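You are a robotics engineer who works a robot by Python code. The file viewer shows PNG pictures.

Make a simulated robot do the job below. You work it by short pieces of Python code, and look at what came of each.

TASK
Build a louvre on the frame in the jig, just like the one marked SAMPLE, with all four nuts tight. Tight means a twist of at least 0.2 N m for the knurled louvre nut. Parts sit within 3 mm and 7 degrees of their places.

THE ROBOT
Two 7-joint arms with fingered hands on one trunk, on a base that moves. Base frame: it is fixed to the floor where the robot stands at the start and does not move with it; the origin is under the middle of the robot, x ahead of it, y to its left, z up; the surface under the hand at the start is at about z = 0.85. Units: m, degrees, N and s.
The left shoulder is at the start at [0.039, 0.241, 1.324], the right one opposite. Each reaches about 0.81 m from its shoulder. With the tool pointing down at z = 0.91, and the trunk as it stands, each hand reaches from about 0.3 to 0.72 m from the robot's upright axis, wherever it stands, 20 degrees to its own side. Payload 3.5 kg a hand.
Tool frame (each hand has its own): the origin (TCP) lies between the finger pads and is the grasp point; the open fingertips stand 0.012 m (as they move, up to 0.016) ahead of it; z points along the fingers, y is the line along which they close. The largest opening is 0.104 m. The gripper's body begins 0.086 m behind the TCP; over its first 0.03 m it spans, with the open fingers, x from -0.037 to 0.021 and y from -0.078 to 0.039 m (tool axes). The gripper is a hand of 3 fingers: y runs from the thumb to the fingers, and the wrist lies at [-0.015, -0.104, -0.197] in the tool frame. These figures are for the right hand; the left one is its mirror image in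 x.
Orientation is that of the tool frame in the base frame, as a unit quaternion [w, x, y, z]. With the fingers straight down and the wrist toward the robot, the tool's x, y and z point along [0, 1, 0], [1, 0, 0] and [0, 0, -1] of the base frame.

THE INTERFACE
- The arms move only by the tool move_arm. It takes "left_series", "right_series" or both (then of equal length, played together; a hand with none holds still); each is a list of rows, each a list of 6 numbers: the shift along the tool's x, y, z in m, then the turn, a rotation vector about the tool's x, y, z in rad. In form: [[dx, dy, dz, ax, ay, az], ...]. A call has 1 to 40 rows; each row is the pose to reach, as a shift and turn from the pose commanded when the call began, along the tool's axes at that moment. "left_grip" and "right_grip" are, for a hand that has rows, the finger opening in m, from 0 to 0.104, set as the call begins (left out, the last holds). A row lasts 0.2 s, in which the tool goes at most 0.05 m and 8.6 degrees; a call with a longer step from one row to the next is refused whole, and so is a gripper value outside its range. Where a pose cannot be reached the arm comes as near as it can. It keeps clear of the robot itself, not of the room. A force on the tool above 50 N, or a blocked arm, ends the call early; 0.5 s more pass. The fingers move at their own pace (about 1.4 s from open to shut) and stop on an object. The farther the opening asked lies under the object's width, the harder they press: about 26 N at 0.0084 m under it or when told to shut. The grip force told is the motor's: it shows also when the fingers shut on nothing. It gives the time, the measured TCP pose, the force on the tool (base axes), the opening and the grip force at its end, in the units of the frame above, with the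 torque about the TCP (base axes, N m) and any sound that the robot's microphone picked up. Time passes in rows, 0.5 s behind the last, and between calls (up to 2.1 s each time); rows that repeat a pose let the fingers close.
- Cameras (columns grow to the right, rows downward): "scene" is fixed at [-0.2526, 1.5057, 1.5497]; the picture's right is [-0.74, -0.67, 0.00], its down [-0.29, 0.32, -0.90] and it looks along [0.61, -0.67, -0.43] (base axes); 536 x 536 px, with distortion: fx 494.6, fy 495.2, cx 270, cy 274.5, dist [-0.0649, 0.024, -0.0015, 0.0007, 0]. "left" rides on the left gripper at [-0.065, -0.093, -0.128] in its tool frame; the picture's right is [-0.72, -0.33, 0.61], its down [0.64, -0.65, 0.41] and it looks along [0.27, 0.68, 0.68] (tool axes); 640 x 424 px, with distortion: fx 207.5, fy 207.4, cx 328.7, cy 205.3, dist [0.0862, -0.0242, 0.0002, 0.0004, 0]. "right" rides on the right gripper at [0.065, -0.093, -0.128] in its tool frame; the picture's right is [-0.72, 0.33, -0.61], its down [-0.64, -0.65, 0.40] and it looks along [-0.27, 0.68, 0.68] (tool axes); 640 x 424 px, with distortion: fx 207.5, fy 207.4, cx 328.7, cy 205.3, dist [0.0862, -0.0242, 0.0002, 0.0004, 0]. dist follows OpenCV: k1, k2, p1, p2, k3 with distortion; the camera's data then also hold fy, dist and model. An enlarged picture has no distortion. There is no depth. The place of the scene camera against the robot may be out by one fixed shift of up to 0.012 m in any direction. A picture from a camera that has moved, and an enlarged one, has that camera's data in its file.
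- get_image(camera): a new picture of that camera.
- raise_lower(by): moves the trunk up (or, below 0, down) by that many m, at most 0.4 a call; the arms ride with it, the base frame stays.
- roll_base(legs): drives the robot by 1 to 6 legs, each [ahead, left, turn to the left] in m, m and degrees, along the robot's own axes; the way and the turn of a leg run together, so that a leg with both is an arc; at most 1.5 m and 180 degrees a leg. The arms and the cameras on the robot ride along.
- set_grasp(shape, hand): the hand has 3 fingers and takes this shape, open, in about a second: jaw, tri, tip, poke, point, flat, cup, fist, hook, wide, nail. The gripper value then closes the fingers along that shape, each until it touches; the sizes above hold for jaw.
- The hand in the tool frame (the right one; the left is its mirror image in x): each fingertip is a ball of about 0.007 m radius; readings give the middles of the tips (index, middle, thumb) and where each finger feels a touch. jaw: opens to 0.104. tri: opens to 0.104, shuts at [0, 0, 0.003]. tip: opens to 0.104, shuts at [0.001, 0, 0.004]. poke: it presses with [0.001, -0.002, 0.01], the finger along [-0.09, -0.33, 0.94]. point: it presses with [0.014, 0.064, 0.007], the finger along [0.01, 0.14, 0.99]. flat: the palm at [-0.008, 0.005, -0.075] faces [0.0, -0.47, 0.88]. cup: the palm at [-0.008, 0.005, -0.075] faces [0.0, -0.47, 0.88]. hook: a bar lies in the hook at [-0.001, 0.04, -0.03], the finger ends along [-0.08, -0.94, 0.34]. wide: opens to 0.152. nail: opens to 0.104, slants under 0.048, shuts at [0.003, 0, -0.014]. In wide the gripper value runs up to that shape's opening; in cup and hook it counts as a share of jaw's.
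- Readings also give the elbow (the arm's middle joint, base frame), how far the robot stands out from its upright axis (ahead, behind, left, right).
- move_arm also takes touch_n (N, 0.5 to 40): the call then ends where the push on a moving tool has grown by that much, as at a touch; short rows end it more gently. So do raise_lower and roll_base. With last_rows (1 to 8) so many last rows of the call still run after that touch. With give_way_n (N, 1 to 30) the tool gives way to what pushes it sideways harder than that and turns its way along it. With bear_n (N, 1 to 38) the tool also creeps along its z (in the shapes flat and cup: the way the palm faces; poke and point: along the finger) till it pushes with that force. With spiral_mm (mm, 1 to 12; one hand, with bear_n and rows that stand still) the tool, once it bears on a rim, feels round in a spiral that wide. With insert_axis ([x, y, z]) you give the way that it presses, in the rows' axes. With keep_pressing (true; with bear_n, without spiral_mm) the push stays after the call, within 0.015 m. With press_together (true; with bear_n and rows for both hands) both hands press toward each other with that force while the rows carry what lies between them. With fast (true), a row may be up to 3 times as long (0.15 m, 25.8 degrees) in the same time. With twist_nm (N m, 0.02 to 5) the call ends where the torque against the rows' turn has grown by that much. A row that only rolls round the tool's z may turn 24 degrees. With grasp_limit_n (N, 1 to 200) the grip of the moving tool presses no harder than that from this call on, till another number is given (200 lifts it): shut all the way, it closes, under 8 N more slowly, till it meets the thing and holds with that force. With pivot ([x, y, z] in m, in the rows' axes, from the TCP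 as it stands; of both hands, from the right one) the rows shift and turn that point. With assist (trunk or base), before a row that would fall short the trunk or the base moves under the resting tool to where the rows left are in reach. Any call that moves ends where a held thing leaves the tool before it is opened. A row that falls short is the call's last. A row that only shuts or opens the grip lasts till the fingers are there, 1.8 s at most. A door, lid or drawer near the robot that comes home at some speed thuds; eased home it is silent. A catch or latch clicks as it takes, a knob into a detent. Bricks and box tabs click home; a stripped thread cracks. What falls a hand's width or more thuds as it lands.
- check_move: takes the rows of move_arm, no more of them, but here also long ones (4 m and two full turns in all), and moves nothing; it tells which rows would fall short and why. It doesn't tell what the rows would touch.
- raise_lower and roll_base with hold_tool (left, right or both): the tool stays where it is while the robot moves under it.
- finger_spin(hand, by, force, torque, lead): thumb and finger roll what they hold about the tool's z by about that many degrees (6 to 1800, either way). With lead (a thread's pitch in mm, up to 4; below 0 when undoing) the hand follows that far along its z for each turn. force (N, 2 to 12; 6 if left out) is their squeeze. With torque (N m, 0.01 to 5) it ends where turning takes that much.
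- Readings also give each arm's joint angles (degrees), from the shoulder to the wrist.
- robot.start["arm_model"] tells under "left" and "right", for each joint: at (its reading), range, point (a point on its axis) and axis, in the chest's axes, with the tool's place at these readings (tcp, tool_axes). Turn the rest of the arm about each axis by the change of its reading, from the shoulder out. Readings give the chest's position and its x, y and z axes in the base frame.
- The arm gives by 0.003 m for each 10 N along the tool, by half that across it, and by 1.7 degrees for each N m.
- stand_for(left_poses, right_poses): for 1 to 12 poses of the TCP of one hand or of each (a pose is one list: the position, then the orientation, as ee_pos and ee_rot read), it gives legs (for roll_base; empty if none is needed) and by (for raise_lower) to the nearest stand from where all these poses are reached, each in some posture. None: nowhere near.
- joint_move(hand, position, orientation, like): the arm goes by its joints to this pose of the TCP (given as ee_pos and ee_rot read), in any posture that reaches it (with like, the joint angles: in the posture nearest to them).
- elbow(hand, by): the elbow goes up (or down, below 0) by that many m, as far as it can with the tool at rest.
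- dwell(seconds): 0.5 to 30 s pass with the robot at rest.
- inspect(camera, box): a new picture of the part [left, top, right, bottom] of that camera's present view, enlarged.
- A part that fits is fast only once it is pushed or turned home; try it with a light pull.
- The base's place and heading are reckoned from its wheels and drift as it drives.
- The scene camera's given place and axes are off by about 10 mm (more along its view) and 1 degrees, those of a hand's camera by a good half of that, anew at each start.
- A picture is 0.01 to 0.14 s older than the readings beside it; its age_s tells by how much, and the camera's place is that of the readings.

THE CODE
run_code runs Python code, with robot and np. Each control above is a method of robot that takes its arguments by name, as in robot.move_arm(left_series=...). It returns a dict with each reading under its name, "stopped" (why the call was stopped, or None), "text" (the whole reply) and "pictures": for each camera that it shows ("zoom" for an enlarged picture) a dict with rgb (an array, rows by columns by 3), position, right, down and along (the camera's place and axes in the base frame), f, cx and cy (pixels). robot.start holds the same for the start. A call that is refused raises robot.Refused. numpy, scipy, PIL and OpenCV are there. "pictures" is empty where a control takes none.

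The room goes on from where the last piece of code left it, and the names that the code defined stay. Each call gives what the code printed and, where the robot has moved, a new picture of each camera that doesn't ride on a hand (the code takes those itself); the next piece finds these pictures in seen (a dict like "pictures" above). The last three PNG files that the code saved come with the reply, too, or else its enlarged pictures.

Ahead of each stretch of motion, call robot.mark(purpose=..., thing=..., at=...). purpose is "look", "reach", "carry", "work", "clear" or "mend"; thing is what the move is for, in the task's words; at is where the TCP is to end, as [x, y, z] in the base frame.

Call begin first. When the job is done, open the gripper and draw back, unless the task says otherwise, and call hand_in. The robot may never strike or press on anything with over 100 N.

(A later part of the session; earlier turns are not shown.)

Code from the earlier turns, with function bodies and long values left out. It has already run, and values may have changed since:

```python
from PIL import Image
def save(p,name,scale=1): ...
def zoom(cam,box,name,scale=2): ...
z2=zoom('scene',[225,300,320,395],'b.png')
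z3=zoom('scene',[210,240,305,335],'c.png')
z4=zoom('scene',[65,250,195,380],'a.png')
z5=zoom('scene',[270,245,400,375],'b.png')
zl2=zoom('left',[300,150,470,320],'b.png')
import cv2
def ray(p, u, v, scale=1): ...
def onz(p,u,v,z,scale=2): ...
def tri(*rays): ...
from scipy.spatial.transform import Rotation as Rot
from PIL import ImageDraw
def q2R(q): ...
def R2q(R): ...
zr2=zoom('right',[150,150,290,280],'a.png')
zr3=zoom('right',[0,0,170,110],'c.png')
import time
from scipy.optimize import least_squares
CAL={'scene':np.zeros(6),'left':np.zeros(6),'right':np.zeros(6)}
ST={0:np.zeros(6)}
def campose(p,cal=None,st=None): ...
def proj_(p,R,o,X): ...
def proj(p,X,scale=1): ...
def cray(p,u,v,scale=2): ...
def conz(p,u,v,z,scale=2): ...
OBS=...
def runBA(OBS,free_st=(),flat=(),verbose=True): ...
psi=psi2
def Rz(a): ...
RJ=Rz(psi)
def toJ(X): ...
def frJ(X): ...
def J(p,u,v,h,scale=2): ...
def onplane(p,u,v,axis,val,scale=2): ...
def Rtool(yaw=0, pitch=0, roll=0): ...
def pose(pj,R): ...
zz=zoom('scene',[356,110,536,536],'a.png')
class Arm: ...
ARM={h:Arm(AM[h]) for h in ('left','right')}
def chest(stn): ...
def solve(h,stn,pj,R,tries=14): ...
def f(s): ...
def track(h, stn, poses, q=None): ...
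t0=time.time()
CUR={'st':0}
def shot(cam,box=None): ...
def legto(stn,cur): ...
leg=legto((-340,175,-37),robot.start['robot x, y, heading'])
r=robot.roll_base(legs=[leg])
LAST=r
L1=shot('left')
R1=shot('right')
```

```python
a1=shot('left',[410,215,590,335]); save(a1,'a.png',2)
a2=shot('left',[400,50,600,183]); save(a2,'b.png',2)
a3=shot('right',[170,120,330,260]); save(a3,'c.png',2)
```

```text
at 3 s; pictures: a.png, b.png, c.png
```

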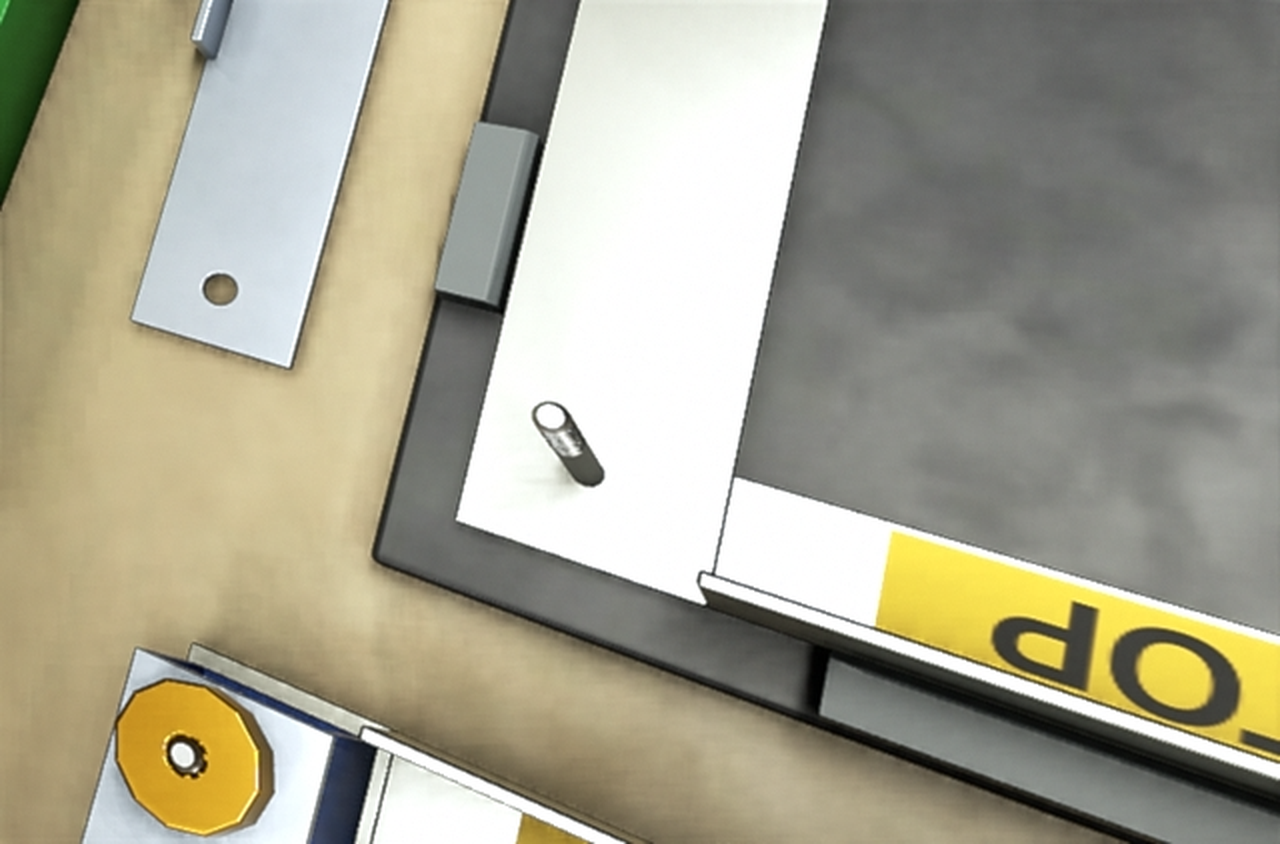

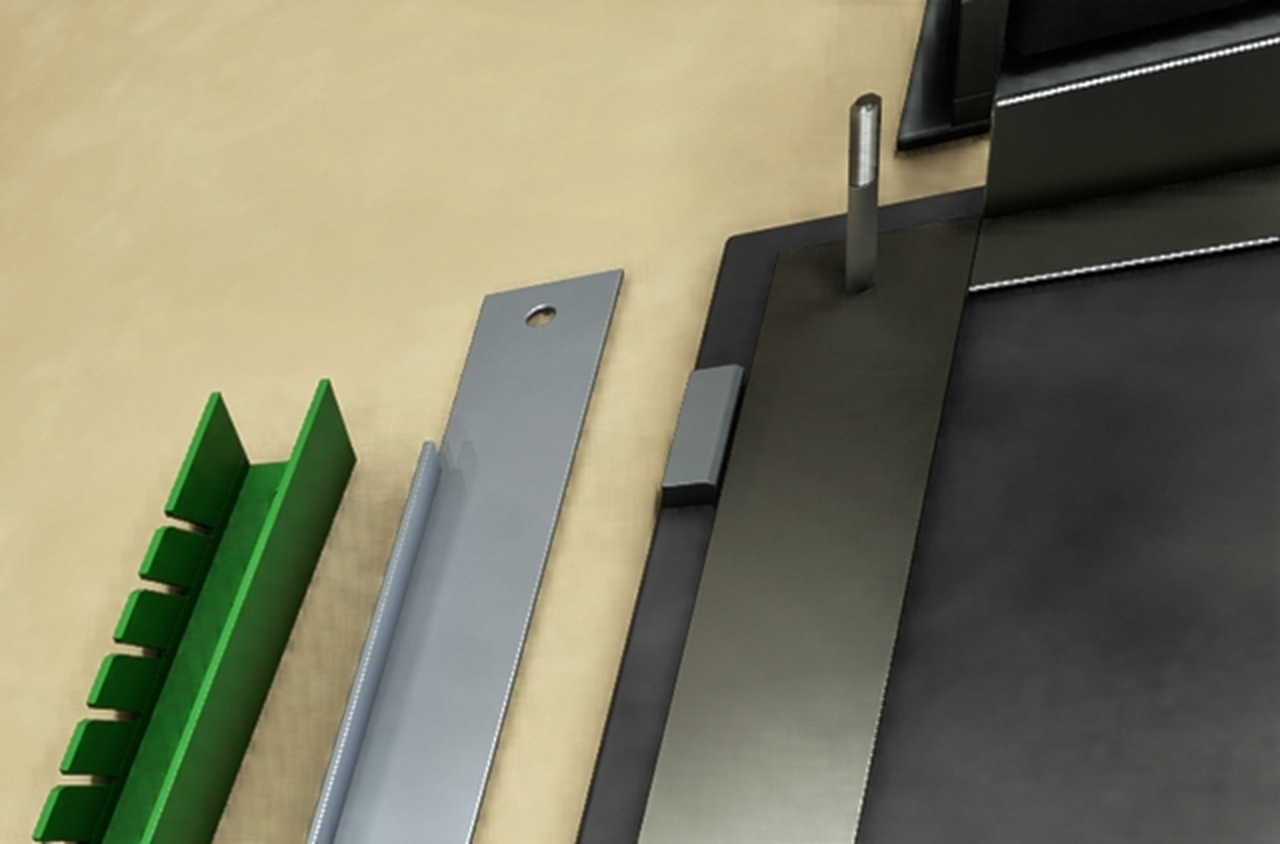

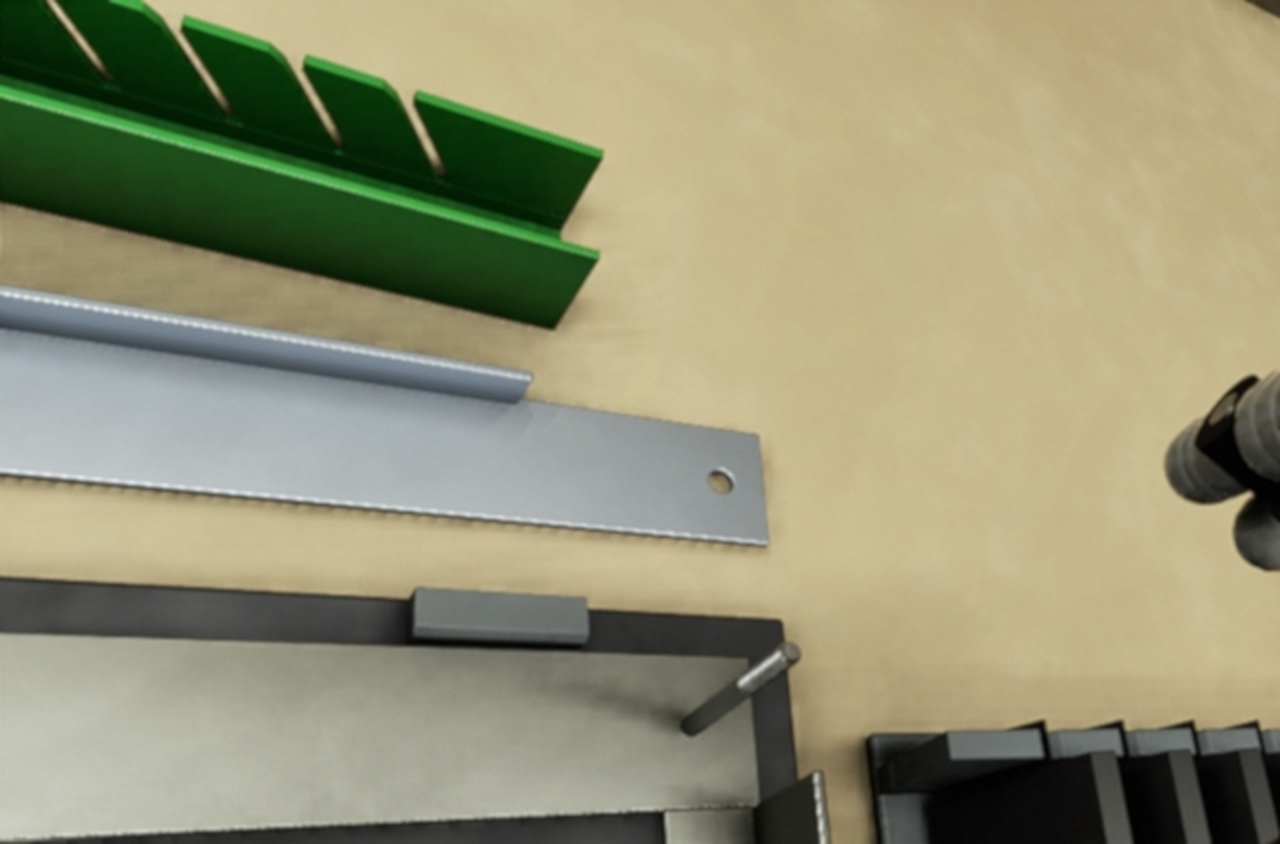

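```python
a4=shot('left',[215,290,400,420]); save(a4,'a.png',2)
a5=shot('right',[190,320,330,420]); save(a5,'b.png',2)
a6=shot('right',[0,30,200,165]); save(a6,'c.png',2)
```

```text
at 3 s; pictures: a.png, b.png, c.png
```

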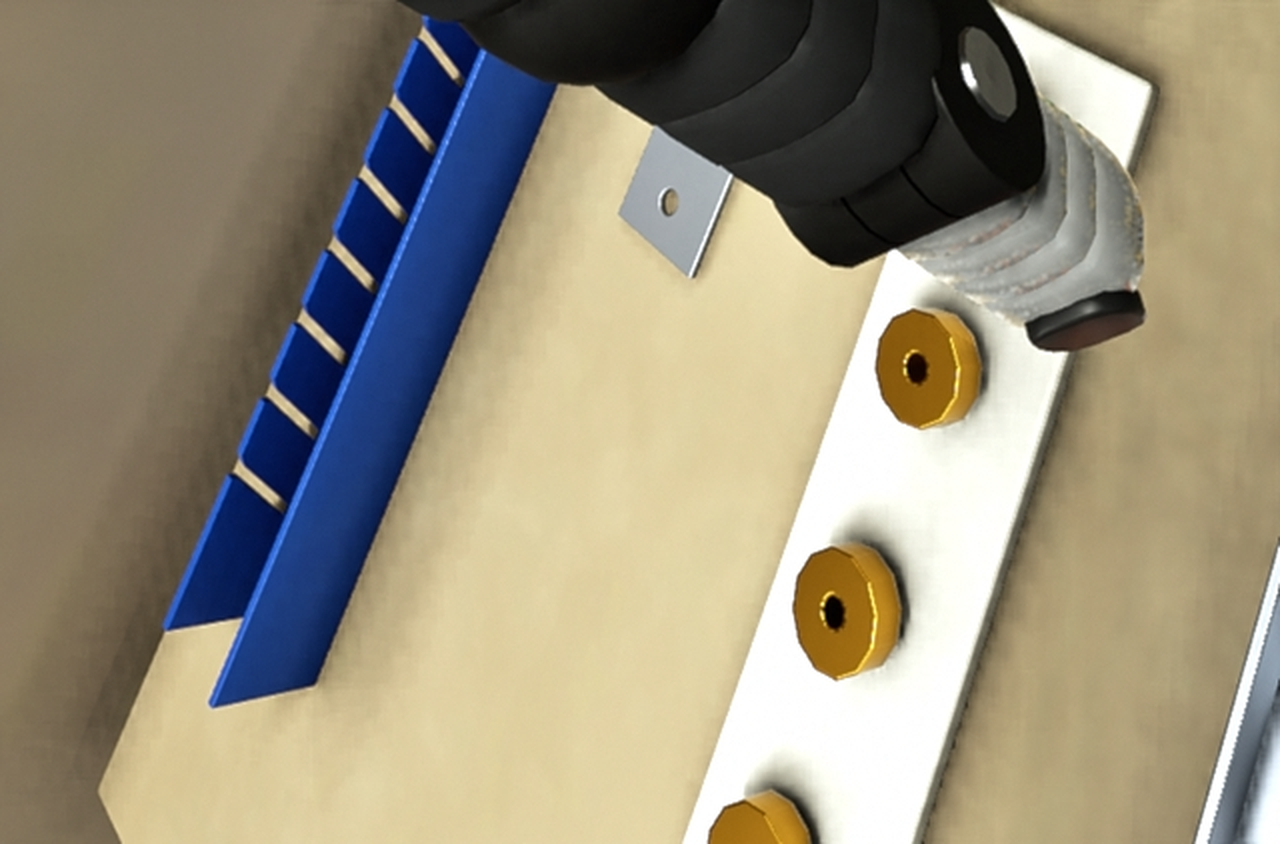

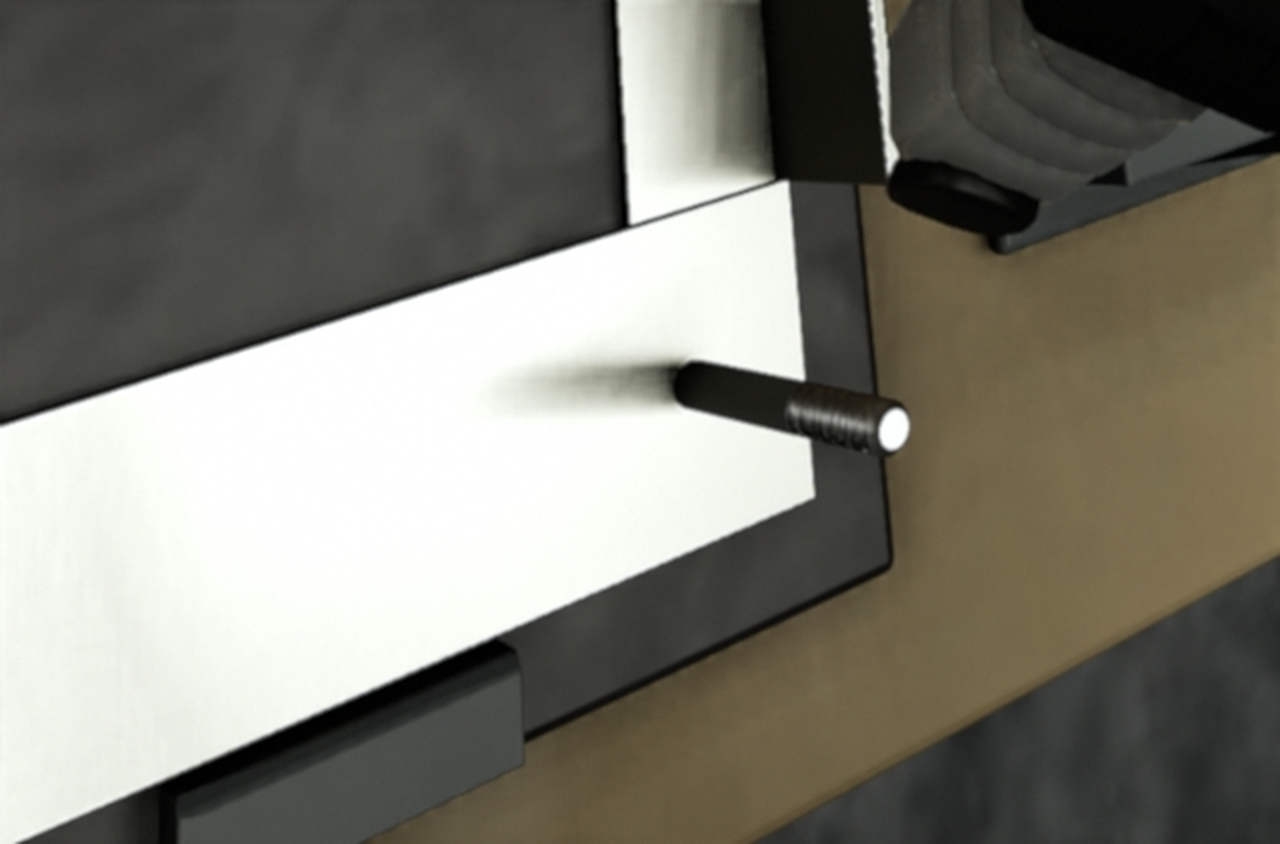

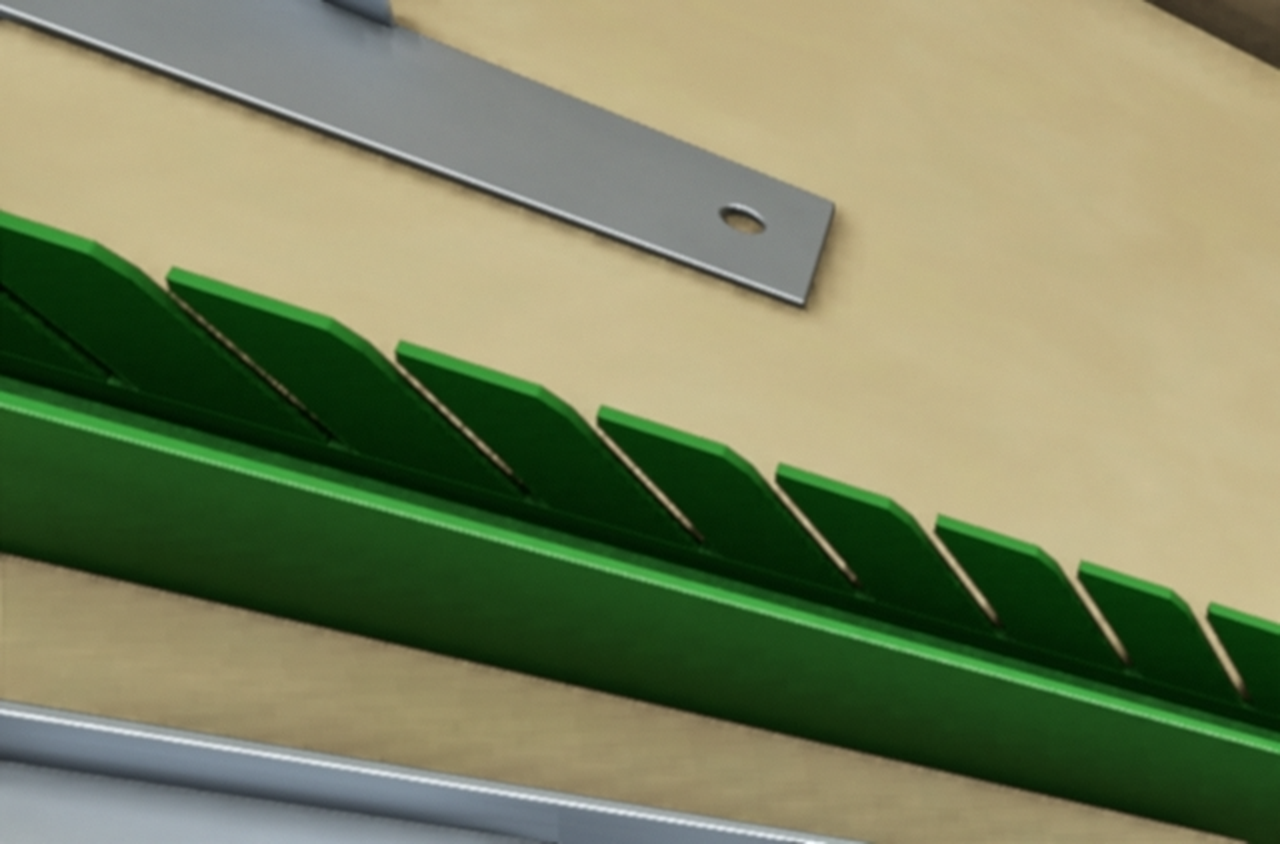

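```python
def add(n,*o): OBS.setdefault(n,[]).extend(o)
add('Sfp',(a1,551,415),(z2,645,35),(z3,815,711),(z5,100,478))
add('Sfm',(a2,869,99),(a3,792,653)); add('Snm',(a5,894,429))
add('c1h',(a2,541,315),(a3,720,480)); add('c1nm',(a2,622,270),(a3,767,543)); add('c1fm',(a2,484,296),(a3,758,435))
add('c1hp',(a1,220,288),(z3,590,840),(z2,422,163)); add('c1np',(a1,292,367),(z3,624,885),(z2,453,210)); add('c1fp',(a1,132,319))
OBS['gnt']=[(z3,1025,286),(zr3,1004,140),(a2,329,379),(a3,597,259)]
OBS['gft']=[(z3,924,254),(zl2,374,97),(zr3,1132,119),(a2,213,393),(a3,603,150)]
add('gnb',(a2,356,459),(a3,555,329)); add('Fnm',(a5,815,497))
add('Ffp',(a1,456,520),(z2,538,265),(z3,707,942)); add('Ffm',(zr3,862,577),(a2,778,254),(a3,748,658))
add('SNf',(a1,182,753)); add('nut2',(a4,832,611)); add('nut3',(a4,915,367))
add('c2hp',(a4,668,201),(z4,763,619)); add('c2np',(a4,692,277),(z4,774,654)); add('c2fp',(a4,618,213),(z4,698,625))
add('c2h',(a6,743,217),(z3,278,479)); add('c2nm',(a6,803,301),(z3,360,483)); add('c2fm',(a6,834,203),(z3,262,449))
add('bnpb',(a4,315,685),(z4,153,827)); add('bnpt',(a4,213,707),(z4,135,723)); add('bfpt',(a4,163,628),(z4,57,687))
add('Tfm',(L1,785,37),(R1,747,260))
del OBS['c1fp']
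FLAT=[('Snm','Sfm','Snp','Sfp'),('c1h','c1nm','c1fm','c1hp','c1np','c2hp','c2np','c2fp','c2h','c2nm','c2fm'),('O1n','O1f','O2n','O2f','O3n','O3f','O4n','O4f'),('nut1','nut2','nut3'),('Fnm','Fnp','Ffp','Ffm'),('SNn','SNf'),('gnb','Tfm','bnpb'),('gnt','gft','bnpt','bfpt')]
P=runBA(OBS,free_st=[1],flat=FLAT); print(ST)
```

```text
Snm [0.4265 0.2746 0.9265] [ 1.7 -0.7  0.9 -1.9 -0.1  2.6 -0.5 -0.8]
Sfm [0.5837 0.2992 0.9265] [ 1.7 -0.3 -2.3 -0.9 -0.3 -0.   0.2  3.6  3.3 -0.3]
Snp [0.3741 0.6038 0.9269] [-1.   0.9  1.6  0.2]
c1h [0.6647 0.2947 0.8583] [-0.4 -0.  -0.4  0.2 -0.4  0.9  0.   0.2 -0.5  4.5  2.   0.4]
c1nm [0.6481 0.2779 0.8578] [-0.3 -2.4 -0.8 -2.5 -1.1  0.1  0.3  1.9  3.  -0.1]
c1fm [0.6843 0.2838 0.8578] [-0.6 -0.6 -2.4 -1.4  0.7 -1.7  3.3  2.6  1.7  1. ]
gnt [0.7007 0.3476 0.895 ] [ 0.6 -2.4 -1.6  0.4 -0.1  2.7  5.  -1.8]
gft [0.7372 0.3513 0.8952] [-1.1 -0.8 -1.5 -1.3 -0.5  0.1  0.6  3.2  2.1  1. ]
gnb [0.7009 0.3476 0.8566] [-0.3 -3.1 -0.   0.1 -2.   1.9 -0.2  2.2  1.9 -1. ]
Fnm [0.4101 0.2539 0.8656] [ 0.3 -0.3 -0.1  0.   1.1 -0.4 -0.4 -0.3]
Fnp [0.352  0.6175 0.8659] [-1.2  0.7  1.9  0.2]
Jnm [0.3986 0.2388 0.8621] [ 0.7  0.3 -0.7 -0.5]
O1n [0.4832 0.0562 0.9116] [ 0.2  0.5 -0.  -0.8 -0.3 -0.2]
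O1f [0.5987 0.0753 0.9116] [ 0.1  0.7  0.1 -0.6 -0.1 -0.4]
O2n [0.4877 0.027  0.9117] [-0.3  0.6  0.3  0.3  0.2 -0.2]
O2f [0.6035 0.0461 0.9116] [ 1.   0.9 -0.2  0.   0.5 -0.7]
O3n [ 0.4928 -0.0026  0.9116] [-1.6  0.2  0.3 -1.3 -0.9  0.3]
O3f [0.6083 0.0166 0.9116] [-0.3 -0.4 -0.4 -1.1 -1.   0.7]
O4n [ 0.4972 -0.0319  0.9116] [-0.5  0.4 -0.5 -1.9 -1.   0.6]
O4f [ 0.6128 -0.013   0.9117] [-0.7  0.7 -1.  -1.5 -1.   2.1]
O1tt [0.4683 0.0671 0.8994] [ 1.9  0.6 -0.1  0.1  0.3 -0.7]
O1tb [0.4657 0.0845 0.8703] [ 0.5  0.9 -0.2 -1.  -0.2 -0.2]
O4tt [ 0.4827 -0.0211  0.8989] [-0.1  0.4 -1.4 -1.5 -0.5  1.6]
O4tb [ 0.48   -0.0039  0.8697] [-1.9  0.9  0.5 -2.1 -1.1  0.2]
O1k [0.4823 0.0638 0.9091] [ 1.3  0.9  0.3 -1.2]
O1ti [0.4795 0.0705 0.9006] [-0.8 -0.6 -0.2  0.8]
O1tf [0.6089 0.0908 0.8991] [-0.7 -0.6 -0.4  0.6]
SNn [0.4051 0.6907 0.9175] [-0.3 -0.3  0.5  0.4]
SNf [0.5627 0.716  0.9175] [-1.2 -0.4  0.  -2.3  1.4  0.5]
nut1 [0.6517 0.9532 0.88  ] [ 0.1  0.6  0.  -0.5]
nut2 [0.6611 0.8943 0.8798] [ 0.5 -0.  -0.3 -1.4 -0.2  0.5]
nut3 [0.6705 0.8352 0.8799] [ 0.  -0.2  0.2 -0.6  0.1  0.4]
Tfm [ 1.0897 -0.1006  0.8566] [-1.1 -0.5 -2.2 -0.8  0.6  1.7  1.   2.6 -0.1  2.4]
Sfp [0.5316 0.629  0.9265] [-0.2  0.2  0.4  0.3 -0.   0.2  0.1 -1.2]
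c1hp [0.6122 0.6241 0.8581] [-0.5 -0.3  0.5  0.2 -0.1  0.8]
c1np [0.5905 0.6346 0.8579] [-0.8  0.6 -0.4  0.4  1.9 -1.2]
Ffp [0.5481 0.6498 0.8655] [ 1.4  0.1 -0.8 -0.7 -0.7 -0.8]
Ffm [0.6065 0.2851 0.8656] [ 0.8 -1.   1.5  1.9  0.6  0.1]
c2hp [0.7826 0.8663 0.8581] [ 0.3 -0.3 -0.3  0.7]
c2np [0.7609 0.8769 0.858 ] [-0.4 -0.2  0.3  0.5]
c2fp [0.7982 0.882  0.8579] [ 1.1  0.7 -0.7 -3.2]
c2h [0.8228 0.5352 0.8582] [ 0.5 -0.1 -0.2  2.1]
c2nm [0.8051 0.5193 0.8579] [-0.2 -0.2  0.3 -0.8]
c2fm [0.8415 0.5238 0.858 ] [ 0.3 -0.4  0.2  0.9]
bnpb [0.8208 1.0683 0.8565] [-2.1 -0.2  1.   0.8]
bnpt [0.8202 1.0678 0.8952] [-0.3 -0.   0.2  0.1]
bfpt [0.8569 1.0749 0.8954] [ 0.3 -0.6 -0.2  1.7]
scene [ 0.5016 -0.9059  0.0415] [ -0.9857 -10.7269  -1.844 ]
left [-0.0022 -0.0263 -0.1304] [ 0.1366 -0.6711  0.8998]
right [-0.0492  0.0085  0.1893] [-1.5551  1.8441 -0.7648]
{0: array([0., 0., 0., 0., 0., 0.]), 1: array([ 0.    ,  0.    , -0.0118, -0.0025,  0.0042,  0.    ])}
at 3 s; pictures: none, as the robot has not moved
```

```python
GN={}
def gkey(p): return None if p['cam']=='scene' else (p['cam'],)+tuple(np.round(p['position'],4))+tuple(np.round(p['along'],4))
def rv2R(v): return cv2.Rodrigues(np.asarray(v,float))[0]
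def campose(p,cal=None,st=None,gn=None):
    cal=cal or CAL; st=st or ST; gn=GN if gn is None else gn
    if '_R' not in p:
        R=np.column_stack([p['right'],p['down'],p['along']]); U,_,Vt=np.linalg.svd(R); p['_R']=U@Vt; p['_k']=gkey(p)
    R=p['_R']; c=cal[p['cam']]+gn.get(p['_k'],0); o=np.array(p['position'])+R@c[3:]; R=R@rv2R(c[:3])
    if p['cam']!='scene':
        s=st[p['st']]; Q=rv2R(s[:3]); o=Q@o+s[3:]; R=Q@R
    return R,o
def runBA(OBS,free_st=(),flat=(),verbose=True):
    names=list(OBS); X0=np.array([tri(*[cray(*o) for o in OBS[n]])[0] for n in names])
    cams=['scene','left','right']; gs=sorted({gkey(o[0]) for n in names for o in OBS[n]}-{None})
    x0=np.concatenate([CAL[c] for c in cams]+[ST[s][[2,3,4]] for s in free_st]+[GN.get(g,np.zeros(6)) for g in gs]+[X0.ravel()])
    k0=18+3*len(free_st); k=k0+6*len(gs)
    def unpack(x):
        cal={c:x[6*i:6*i+6] for i,c in enumerate(cams)}; st=dict(ST)
        for i,s in enumerate(free_st): st[s]=np.array([0,0,x[18+3*i],x[19+3*i],x[20+3*i],0])
        return cal,st,{g:x[k0+6*i:k0+6*i+6] for i,g in enumerate(gs)},x[k:].reshape(-1,3)
    byv={}; cnt=0
    for i,n in enumerate(names):
        for p,u,v in OBS[n]:
            e=byv.setdefault(id(p),(p,[],[],[])); e[1].append(i); e[2].append([u,v]); e[3].append(cnt); cnt+=1
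    def res(x):
        cal,st,gn,X=unpack(x); E=np.zeros((cnt,2))
        for p,ii,uv,cc in byv.values(): E[cc]=((proj_(p,*campose(p,cal,st,gn),X[ii])+0.5)*2-0.5-uv)/1.0
        out=[E.ravel()]
        for c in cams:
            s=1 if c=='scene' else 0.55
            out+=[cal[c][:3]/(np.radians(0.7)*s),cal[c][3:]/(0.007*s)]
        for g in gs: out+=[gn[g][:3]/np.radians(0.1),gn[g][3:]/0.0005]
        for g in flat:
            zz=np.array([X[names.index(n)][2] for n in g]); out.append((zz-zz.mean())/0.0003)
        return np.concatenate(out)
    r=least_squares(res,x0,loss='soft_l1',f_scale=1.5,x_scale=0.001,max_nfev=60)
    cal,st,gn,X=unpack(r.x); CAL.update(cal); ST.update(st); GN.update(gn)
    e=r.fun[:2*cnt]; print('rms',e.std(),'max',np.abs(e).max())
    i=0
    for n,Xn in zip(names,X):
        m=len(OBS[n])
        if np.abs(e[i:i+2*m]).max()>2.2: print(n,np.round(e[i:i+2*m],1))
        i+=2*m
    for c in cams: print(c,np.degrees(cal[c][:3]),cal[c][3:]*1000)
    for g in gs: print(g[0],np.degrees(gn[g][:3]),gn[g][3:]*1000)
    return dict(zip(names,X))
P=runBA(OBS,free_st=[1],flat=FLAT); print(ST)
psi=np.arctan2(-(P['Snp']+P['Sfp']-P['Snm']-P['Sfm'])[0],(P['Snp']+P['Sfp']-P['Snm']-P['Sfm'])[1]); ZT=P['gnb'][2]
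JO=(P['Sfm']+P['Snp']+P['Sfp']+P['Snm'])/4; JO[2]=ZT; RJ=Rz(psi); print(JO,np.degrees(psi))
print('; '.join(n+str(np.round(toJ(P[n])*1000,1)) for n in P))
```

```text
rms 0.7337239832806638 max 3.079883145016538
c1fm [-0.8  0.8 -1.2 -0.4  1.3 -1.5  3.  -0.2 -0.2  0.8]
c2fp [ 1.1  0.5 -0.7 -3.1]
scene [ 0.6176 -0.9113 -0.0046] [-0.7216 -7.8562 -1.1648]
left [ 0.0213 -0.0815 -0.2206] [ 0.8933 -0.0178  0.9479]
right [-0.2365 -0.0269  0.1802] [-1.1742  0.4381 -0.2989]
left [ 0.1302 -0.0126 -0.0722] [ 0.0284 -0.109   0.0538]
left [-0.1269  0.0071  0.0544] [-0.0135  0.1087 -0.0379]
right [-0.0059  0.0535 -0.0616] [ 0.0596 -0.0814 -0.2778]
right [-0.0089 -0.0557  0.0771] [-0.0792  0.0889  0.2717]
{0: array([0., 0., 0., 0., 0., 0.]), 1: array([ 0.    ,  0.    , -0.0126, -0.0022,  0.0034,  0.    ])}
[0.4795 0.4509 0.8562] 9.112620841359275
Snm[ -79.5 -166.9   69.9]; Sfm[  79.5 -167.    70.2]; Snp[-79.7 166.6  70.2]; c1h[ 158.5 -184.4    2.1]; c1nm[ 139.7 -198.2    1.2]; c1fm[ 176.3 -198.3    1.2]; gnt[ 202.6 -137.9   38.3]; gft[ 239.2 -140.2   38.7]; gnb[ 202.8 -138.1    0. ]; Fnm[ -99.1 -184.5    9.3]; Fnp[-99.1 183.5   9.2]; Jnm[-113.  -197.6    6.1]; O1n[ -58.5 -390.6   56.4]; O1f[  58.4 -390.1   56.4]; O2n[ -58.7 -420.    56.6]; O2f[  58.6 -419.6   56.5]; O3n[ -58.4 -450.1   56.5]; O3f[  58.6 -449.6   56.4]; O4n[ -58.7 -479.6   56.5]; O4f[  58.4 -479.4   56.7]; O1tt[ -71.5 -377.5   44.2]; O1tb[ -71.3 -359.9   15.1]; O4tt[ -71.3 -466.7   43.9]; O4tb[ -71.2 -449.4   14.6]; O1k[ -58.3 -382.9   54.2]; O1ti[ -60.  -375.9   45.7]; O1tf[  70.8 -376.5   43.9]; SNn[-35.3 247.6  60.5]; SNf[124.2 248.   60.7]; nut1[249.6 468.1  23. ]; nut2[249.5 408.7  22.9]; nut3[249.4 348.8  23.1]; Tfm[ 516.7 -643.3    0. ]; Sfp[ 79.7 167.2  70. ]; c1hp[158.3 149.7   1.8]; c1np[138.7 163.3   1.4]; Ffp[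 99.3 185.1   8.9]; Ffm[  99.8 -184.4    9.1]; c2hp[364.7 361.8   1.6]; c2np[345.  375.8   1.5]; c2fp[382.7 374.9   1.3]; c2h[353.7  26.7   1.6]; c2nm[333.8  13.9   1.1]; c2fm[370.4  12.5   1.3]; bnpb[434.2 555.4  -0.1]; bnpt[433.6 555.   38.5]; bfpt[470.8 556.1  38.9]
at 3 s; pictures: none, as the robot has not moved
```

```python
def rect(views,o,ex,ey,xr,yr,ppm=10,grid=5,gamma=1.0,lines=()):
    # o, ex, ey in J (mm); picture x along ex, picture up along ey
    xs=np.arange(xr[0],xr[1],1/ppm); ys=np.arange(yr[1],yr[0],-1/ppm); Xg,Yg=np.meshgrid(xs,ys)
    W=frJ((np.array(o)+Xg[...,None]*np.array(ex)+Yg[...,None]*np.array(ey)).reshape(-1,3)/1000)
    out=np.zeros(Xg.shape+(3,),np.uint8)
    for p in (views if isinstance(views,list) else [views]):
        uv=proj(p,W).reshape(Xg.shape+(2,)).astype(np.float32); H_,W_=p['rgb'].shape[:2]
        im=cv2.remap(np.asarray(p['rgb']).astype(np.uint8),uv[...,0],uv[...,1],cv2.INTER_CUBIC)
        m=(uv[...,0]>0)&(uv[...,0]<W_-1)&(uv[...,1]>0)&(uv[...,1]<H_-1); out[m]=im[m]
    out=(255*(out/255.)**gamma).astype(np.uint8)
    im=Image.fromarray(out); d=ImageDraw.Draw(im,'RGBA')
    if grid:
        for x in np.arange(np.ceil(xr[0]/grid)*grid,xr[1],grid):
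            X=(x-xr[0])*ppm; d.line([(X,0),(X,im.height)],fill=(255,0,255,110 if x%(2*grid)==0 else 45))
            if x%(2*grid)==0: d.text((X+2,0),'%g'%x,fill=(255,0,255,255))
        for y in np.arange(np.ceil(yr[0]/grid)*grid,yr[1],grid):
            Y=(yr[1]-y)*ppm; d.line([(0,Y),(im.width,Y)],fill=(255,0,255,110 if y%(2*grid)==0 else 45))
            if y%(2*grid)==0: d.text((0,Y),'%g'%y,fill=(255,0,255,255))
    for L in lines: d.line([((x-xr[0])*ppm,(yr[1]-y)*ppm) for x,y in L],fill=(0,255,255,200))
    return im
def stack(ims,name,horiz=False):
    if horiz: W=sum(i.width+6 for i in ims); H=max(i.height for i in ims)
    else: W=max(i.width for i in ims); H=sum(i.height+6 for i in ims)
    o=Image.new('RGB',(W,H),'white'); k=0
    for i in ims:
        o.paste(i,(k,0) if horiz else (0,k)); k+=(i.width if horiz else i.height)+6
    if name: o.save(name)
    return o
gp=J(z3,204,766,38.5); gp2=J(z3,92,719,38.5); gm=toJ(P['gnt'])*1000; gm2=toJ(P['gft'])*1000; print(gp,gp2,gm,gm2)
gc=(gp+gp2+gm+gm2)/4; gc[2]=0; gv=(gp+gp2-gm-gm2)/2; print(gc,np.linalg.norm(gv)); gv[2]=0; gv/=np.linalg.norm(gv); gu=np.array([gv[1],-gv[0],0]); print(np.degrees(np.arctan2(gu[1],gu[0])))
ez=np.array([0,0,1.])
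stack([rect([a6,a3],gc+gu*15.5,gv,ez,(-190,-60),(-2,45),10,gamma=0.6),rect([a6],gc+gu*15.5,gv,ez,(-70,60),(-2,45),10,gamma=0.6),rect([z3],gc+gu*15.5,gv,ez,(60,190),(-2,45),10,gamma=0.6)],'a.png')
stack([rect([zr2],[-58.6,0,0],[0,1,0],ez,(-430,-345),(0,65),14),rect([zr2],[-71.3,0,0],[0,1,0],ez,(-430,-345),(0,65),7)],'b.png')
```

```text
[221.7 224.5  38.5] [260.4 220.8  38.5] [ 202.5683 -137.909    38.3222] [ 239.1927 -140.1993   38.7144]
[230.9653  41.7979   0.    ] 362.2660711428584
-3.1916399782929084
at 3 s; pictures: a.png, b.png
```

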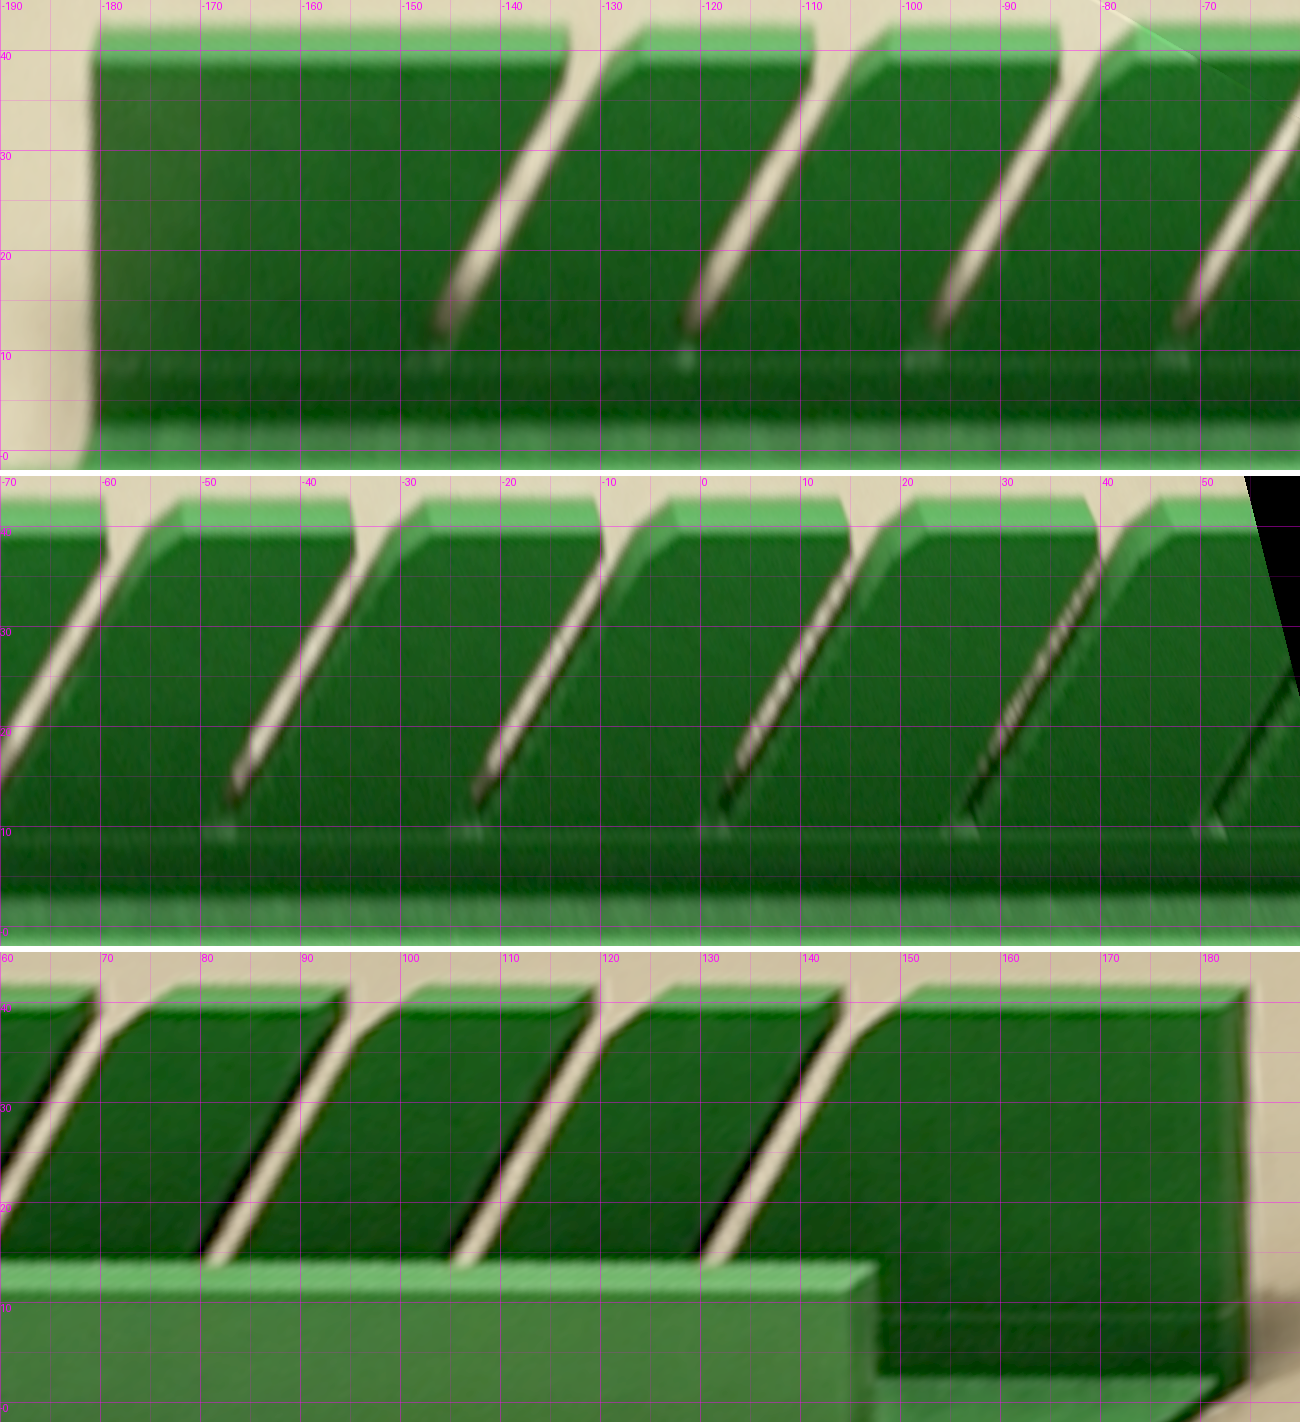

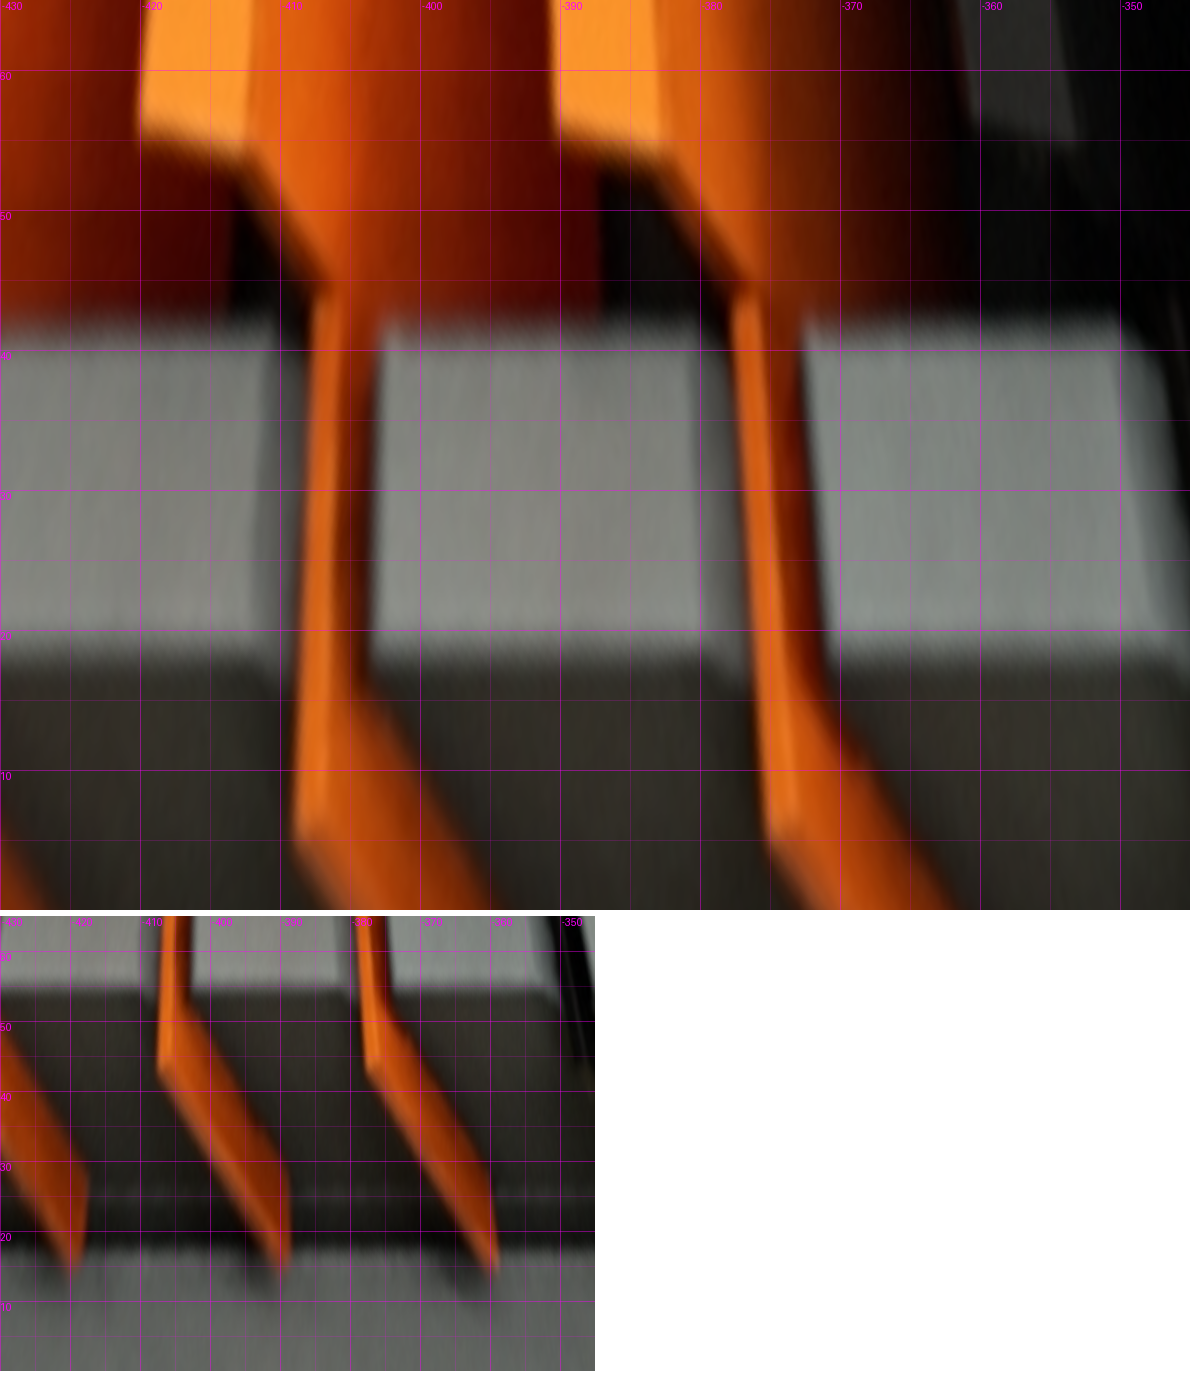

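```python
from scipy.spatial.transform import Slerp
def stQ():
    s=ST[CUR['st']]; return rv2R(s[:3]),s[3:]
def cur(h,r=None):
    r=r or LAST; Q,t=stQ(); q=np.array(r[h+'_ee_rot'],float)
    return toJ(Q@np.array(r[h+'_ee_pos'])+t)*1000, Q@q2R(q/np.linalg.norm(q))
def odo(pj):
    Q,t=stQ(); return [round(float(a),4) for a in Q.T@(frJ(np.array(pj,float)/1000)-t)]
def mark(purpose,thing,pj): robot.mark(purpose=purpose,thing=thing,at=odo(pj))
def dense(start,wps,blend=40):
    Ps=[np.array(start[0],float)]+[np.array(w[0],float) for w in wps]; Rs=[start[1]]+[w[1] for w in wps]; n=len(wps)
    sl=Slerp(np.arange(n+1),Rot.from_matrix(np.array(Rs)))
    ln=[max(np.linalg.norm(Ps[i+1]-Ps[i]),np.degrees(Rot.from_matrix(Rs[i].T@Rs[i+1]).magnitude())*3,1e-3) for i in range(n)]
    def at(t):
        t=np.clip(t,0,n); i=np.minimum(t.astype(int),n-1); A=np.array(Ps); return A[i]+(A[i+1]-A[i])*(t-i)[:,None]
    T=np.linspace(0,n,200*n+1); Pd=at(T); Rd=sl(T).as_matrix()
    for k in range(1,n):
        b=wps[k-1][2] if len(wps[k-1])>2 else blend
        if b<=0: continue
        a0=min(0.49,b/ln[k-1]); a1=min(0.49,b/ln[k]); m=np.where((T>=k-a0)&(T<=k+a1))[0]; w=((T[m]-(k-a0))/(a0+a1))[:,None]
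        A,B,C=at(np.array([k-a0,k,k+a1])); Pd[m]=(1-w)**2*A+2*w*(1-w)*B+w**2*C
        RA,RB,RC=sl([k-a0,k,k+a1]).as_matrix(); va=Rot.from_matrix(RB.T@RA).as_rotvec(); vc=Rot.from_matrix(RB.T@RC).as_rotvec()
        Rd[m]=RB@Rot.from_rotvec((1-w)**2*va+w**2*vc).as_matrix()
    return Pd,Rd
def sample(Pd,Rd,step=40,deg=7.5,N=None,ease=(0.35,0.25)):
    dp=np.linalg.norm(np.diff(Pd,axis=0),axis=1)/step; dr=np.degrees(Rot.from_matrix(np.transpose(Rd[:-1],(0,2,1))@Rd[1:]).magnitude())/deg
    ds=np.maximum(np.maximum(dp,dr),1e-9); S=np.r_[0,np.cumsum(ds)]; Sm=(S[1:]+S[:-1])/2
    sp=np.minimum(1,np.minimum(np.sqrt(ease[0]**2+0.6*Sm),np.sqrt(ease[1]**2+0.45*(S[-1]-Sm))))
    Tt=np.r_[0,np.cumsum(ds/sp)]; n=N or max(1,int(np.ceil(Tt[-1])))
    idx=np.interp(np.linspace(0,Tt[-1],n+1)[1:],Tt,np.arange(len(Tt)))
    i=np.minimum(idx.astype(int),len(Pd)-2); w=(idx-i)[:,None]
    return Pd[i]*(1-w)+Pd[i+1]*w, Rd[np.round(idx).astype(int)]
def torows(start,Ps,Rs):
    p0,R0_=start
    return [[float(a) for a in np.r_[R0_.T@RJ@(p-p0)/1000,Rot.from_matrix(R0_.T@R).as_rotvec()]] for p,R in zip(Ps,Rs)]
def plan(moves,step=40,deg=7.5,blend=40,hold=0,ease=(0.35,0.25),start=None):
    S={h:(start or {}).get(h) or cur(h) for h in moves}
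    D={h:dense(S[h],w,blend) for h,w in moves.items()}; N=max(len(sample(*D[h],step,deg,ease=ease)[0]) for h in D)
    out={}
    for h in D:
        rows=torows(S[h],*sample(*D[h],step,deg,N,ease)); out[h+'_series']=rows+[rows[-1]]*hold
    return out
def brief(r,hs=('left',)):
    print('t',r['t'],'stopped:',r['stopped'])
    for h in hs:
        p,R=cur(h,r); Q,_=stQ()
        print(h,'J',np.round(p,1),'F',np.round((Q@r[h+'_wrist_force'])@RJ,1),'T',np.round((Q@r[h+'_wrist_torque'])@RJ,2),'w',r[h+'_width'],'g',r[h+'_grip_force'],'q',r[h+'_joint angles'])
    keys=('t:','left_','right_','trunk','robot x','stands','chest')
    for l in r['text'].split('\n'):
        if not l.startswith(keys) or 'touch' in l.split(':')[0] or 'mean' in l.split(':')[0]: print('  |',l)
def go(moves,grip=None,step=40,deg=7.5,blend=40,hold=0,ease=(0.35,0.25),check=True,**kw):
    global LAST
    a=plan(moves,step,deg,blend,hold,ease)
    if check:
        c=robot.check_move(**a)
        if 'short' in c['text'] and not c['text'].lower().startswith(('no row','all')): print('CHECK:',c['text']); return None
    for h,g in (grip or {}).items(): a[h+'_grip']=g
    LAST=robot.move_arm(**a,**kw); brief(LAST,list(moves)); return LAST
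print(cur('left')[0],cur('right')[0])
RB=Rtool(0,0,-20); pr,Rr=cur('right')
mv={'left':[([400,350,170],RB),([452,374.4,85],RB)],'right':[([-150,-290,200],Rr)]}
a=plan(mv); print(len(a['left_series'])); c=robot.check_move(**a); print(c['text'],{k:v for k,v in c.items() if k!='text'})
mv2={'left':[([400,350,170],RB),([452,374.4,85],RB),([452,374.4,24],RB)]}
print(robot.check_move(**plan(mv2))['text'])
```

```text
[149.6173 211.9473 276.0373] [  20.2009 -142.9643  198.5373]
13
every row is in reach
left fingertips at the last pose, as now bent (base frame): [[0.916, 0.904, 0.941], [0.915, 0.919, 0.934], [0.8, 0.89, 0.939]]
right fingertips at the last pose, as now bent (base frame): [[0.432, 0.121, 1.054], [0.425, 0.106, 1.053], [0.326, 0.171, 1.055]] {'stopped': None, 'every row is in reach': '', 'left fingertips at the last pose, as now bent (base frame)': [[0.916, 0.904, 0.941], [0.915, 0.919, 0.934], [0.8, 0.89, 0.939]], 'right fingertips at the last pose, as now bent (base frame)': [[0.432, 0.121, 1.054], [0.425, 0.106, 1.053], [0.326, 0.171, 1.055]], 'pictures': {}}
every row is in reach
left fingertips at the last pose, as now bent (base frame): [[0.916, 0.904, 0.88], [0.915, 0.919, 0.873], [0.8, 0.89, 0.878]]
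at 3 s; pictures: scene
```

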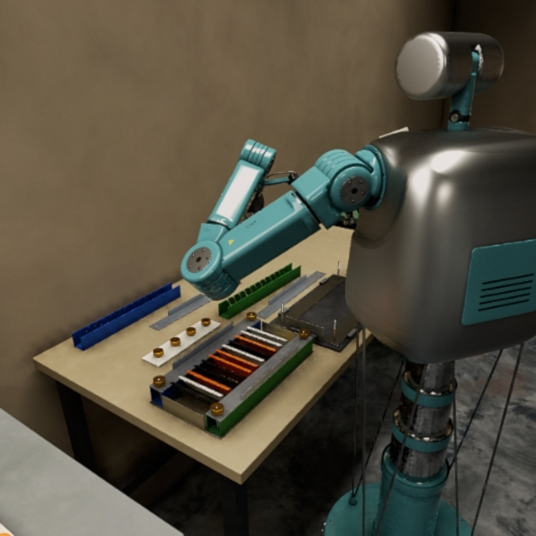

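```python
def go(moves,grip=None,step=40,deg=7.5,blend=40,hold=0,ease=(0.35,0.25),check=True,**kw):
    global LAST
    a=plan(moves,step,deg,blend,hold,ease)
    if check:
        c=robot.check_move(**a)
        if not c['text'].startswith('every row is in reach'): print('CHECK:',c['text']); return None
    for h,g in (grip or {}).items(): a[h+'_grip']=g
    LAST=robot.move_arm(**a,**kw); brief(LAST,list(moves)); return LAST
mark('reach','blue channel',[452,374.4,24])
r=go(mv,{'left':0.058})
print(r['left_fingertips'],r['chest position'])
L2=shot('left'); R2=shot('right'); save(L2,'a.png',2); save(R2,'b.png',2)
```

```text
t 6.4 stopped: None
left J [452.6 374.   82.8] F [ 0.3  0.2 -0.5] T [ 0.02 -0.    0.02] w 0.0564 g 0.1 q [28.0, 45.3, 13.8, 47.6, 51.6, -52.2, 0.4]
right J [-149.  -288.6  200.2] F [ 0.7 -0.8  0.2] T [-0.01 -0.02  0.02] w 0.1037 g 0.0 q [22.1, 39.7, -17.9, 130.9, 29.2, -96.7, 36.9]
  | left joints allow a turn about the tool's z of: [20.0, -70.0]
  | right joints allow a turn about the tool's z of: [30.0, -220.0]
[[-0.0063, 0.036, 0.004], [0.0112, 0.0367, 0.0038], [-0.0004, -0.0372, 0.0039]] [0.1369, 0.56, 1.3253]
at 6 s; pictures: scene, a.png, b.png
```

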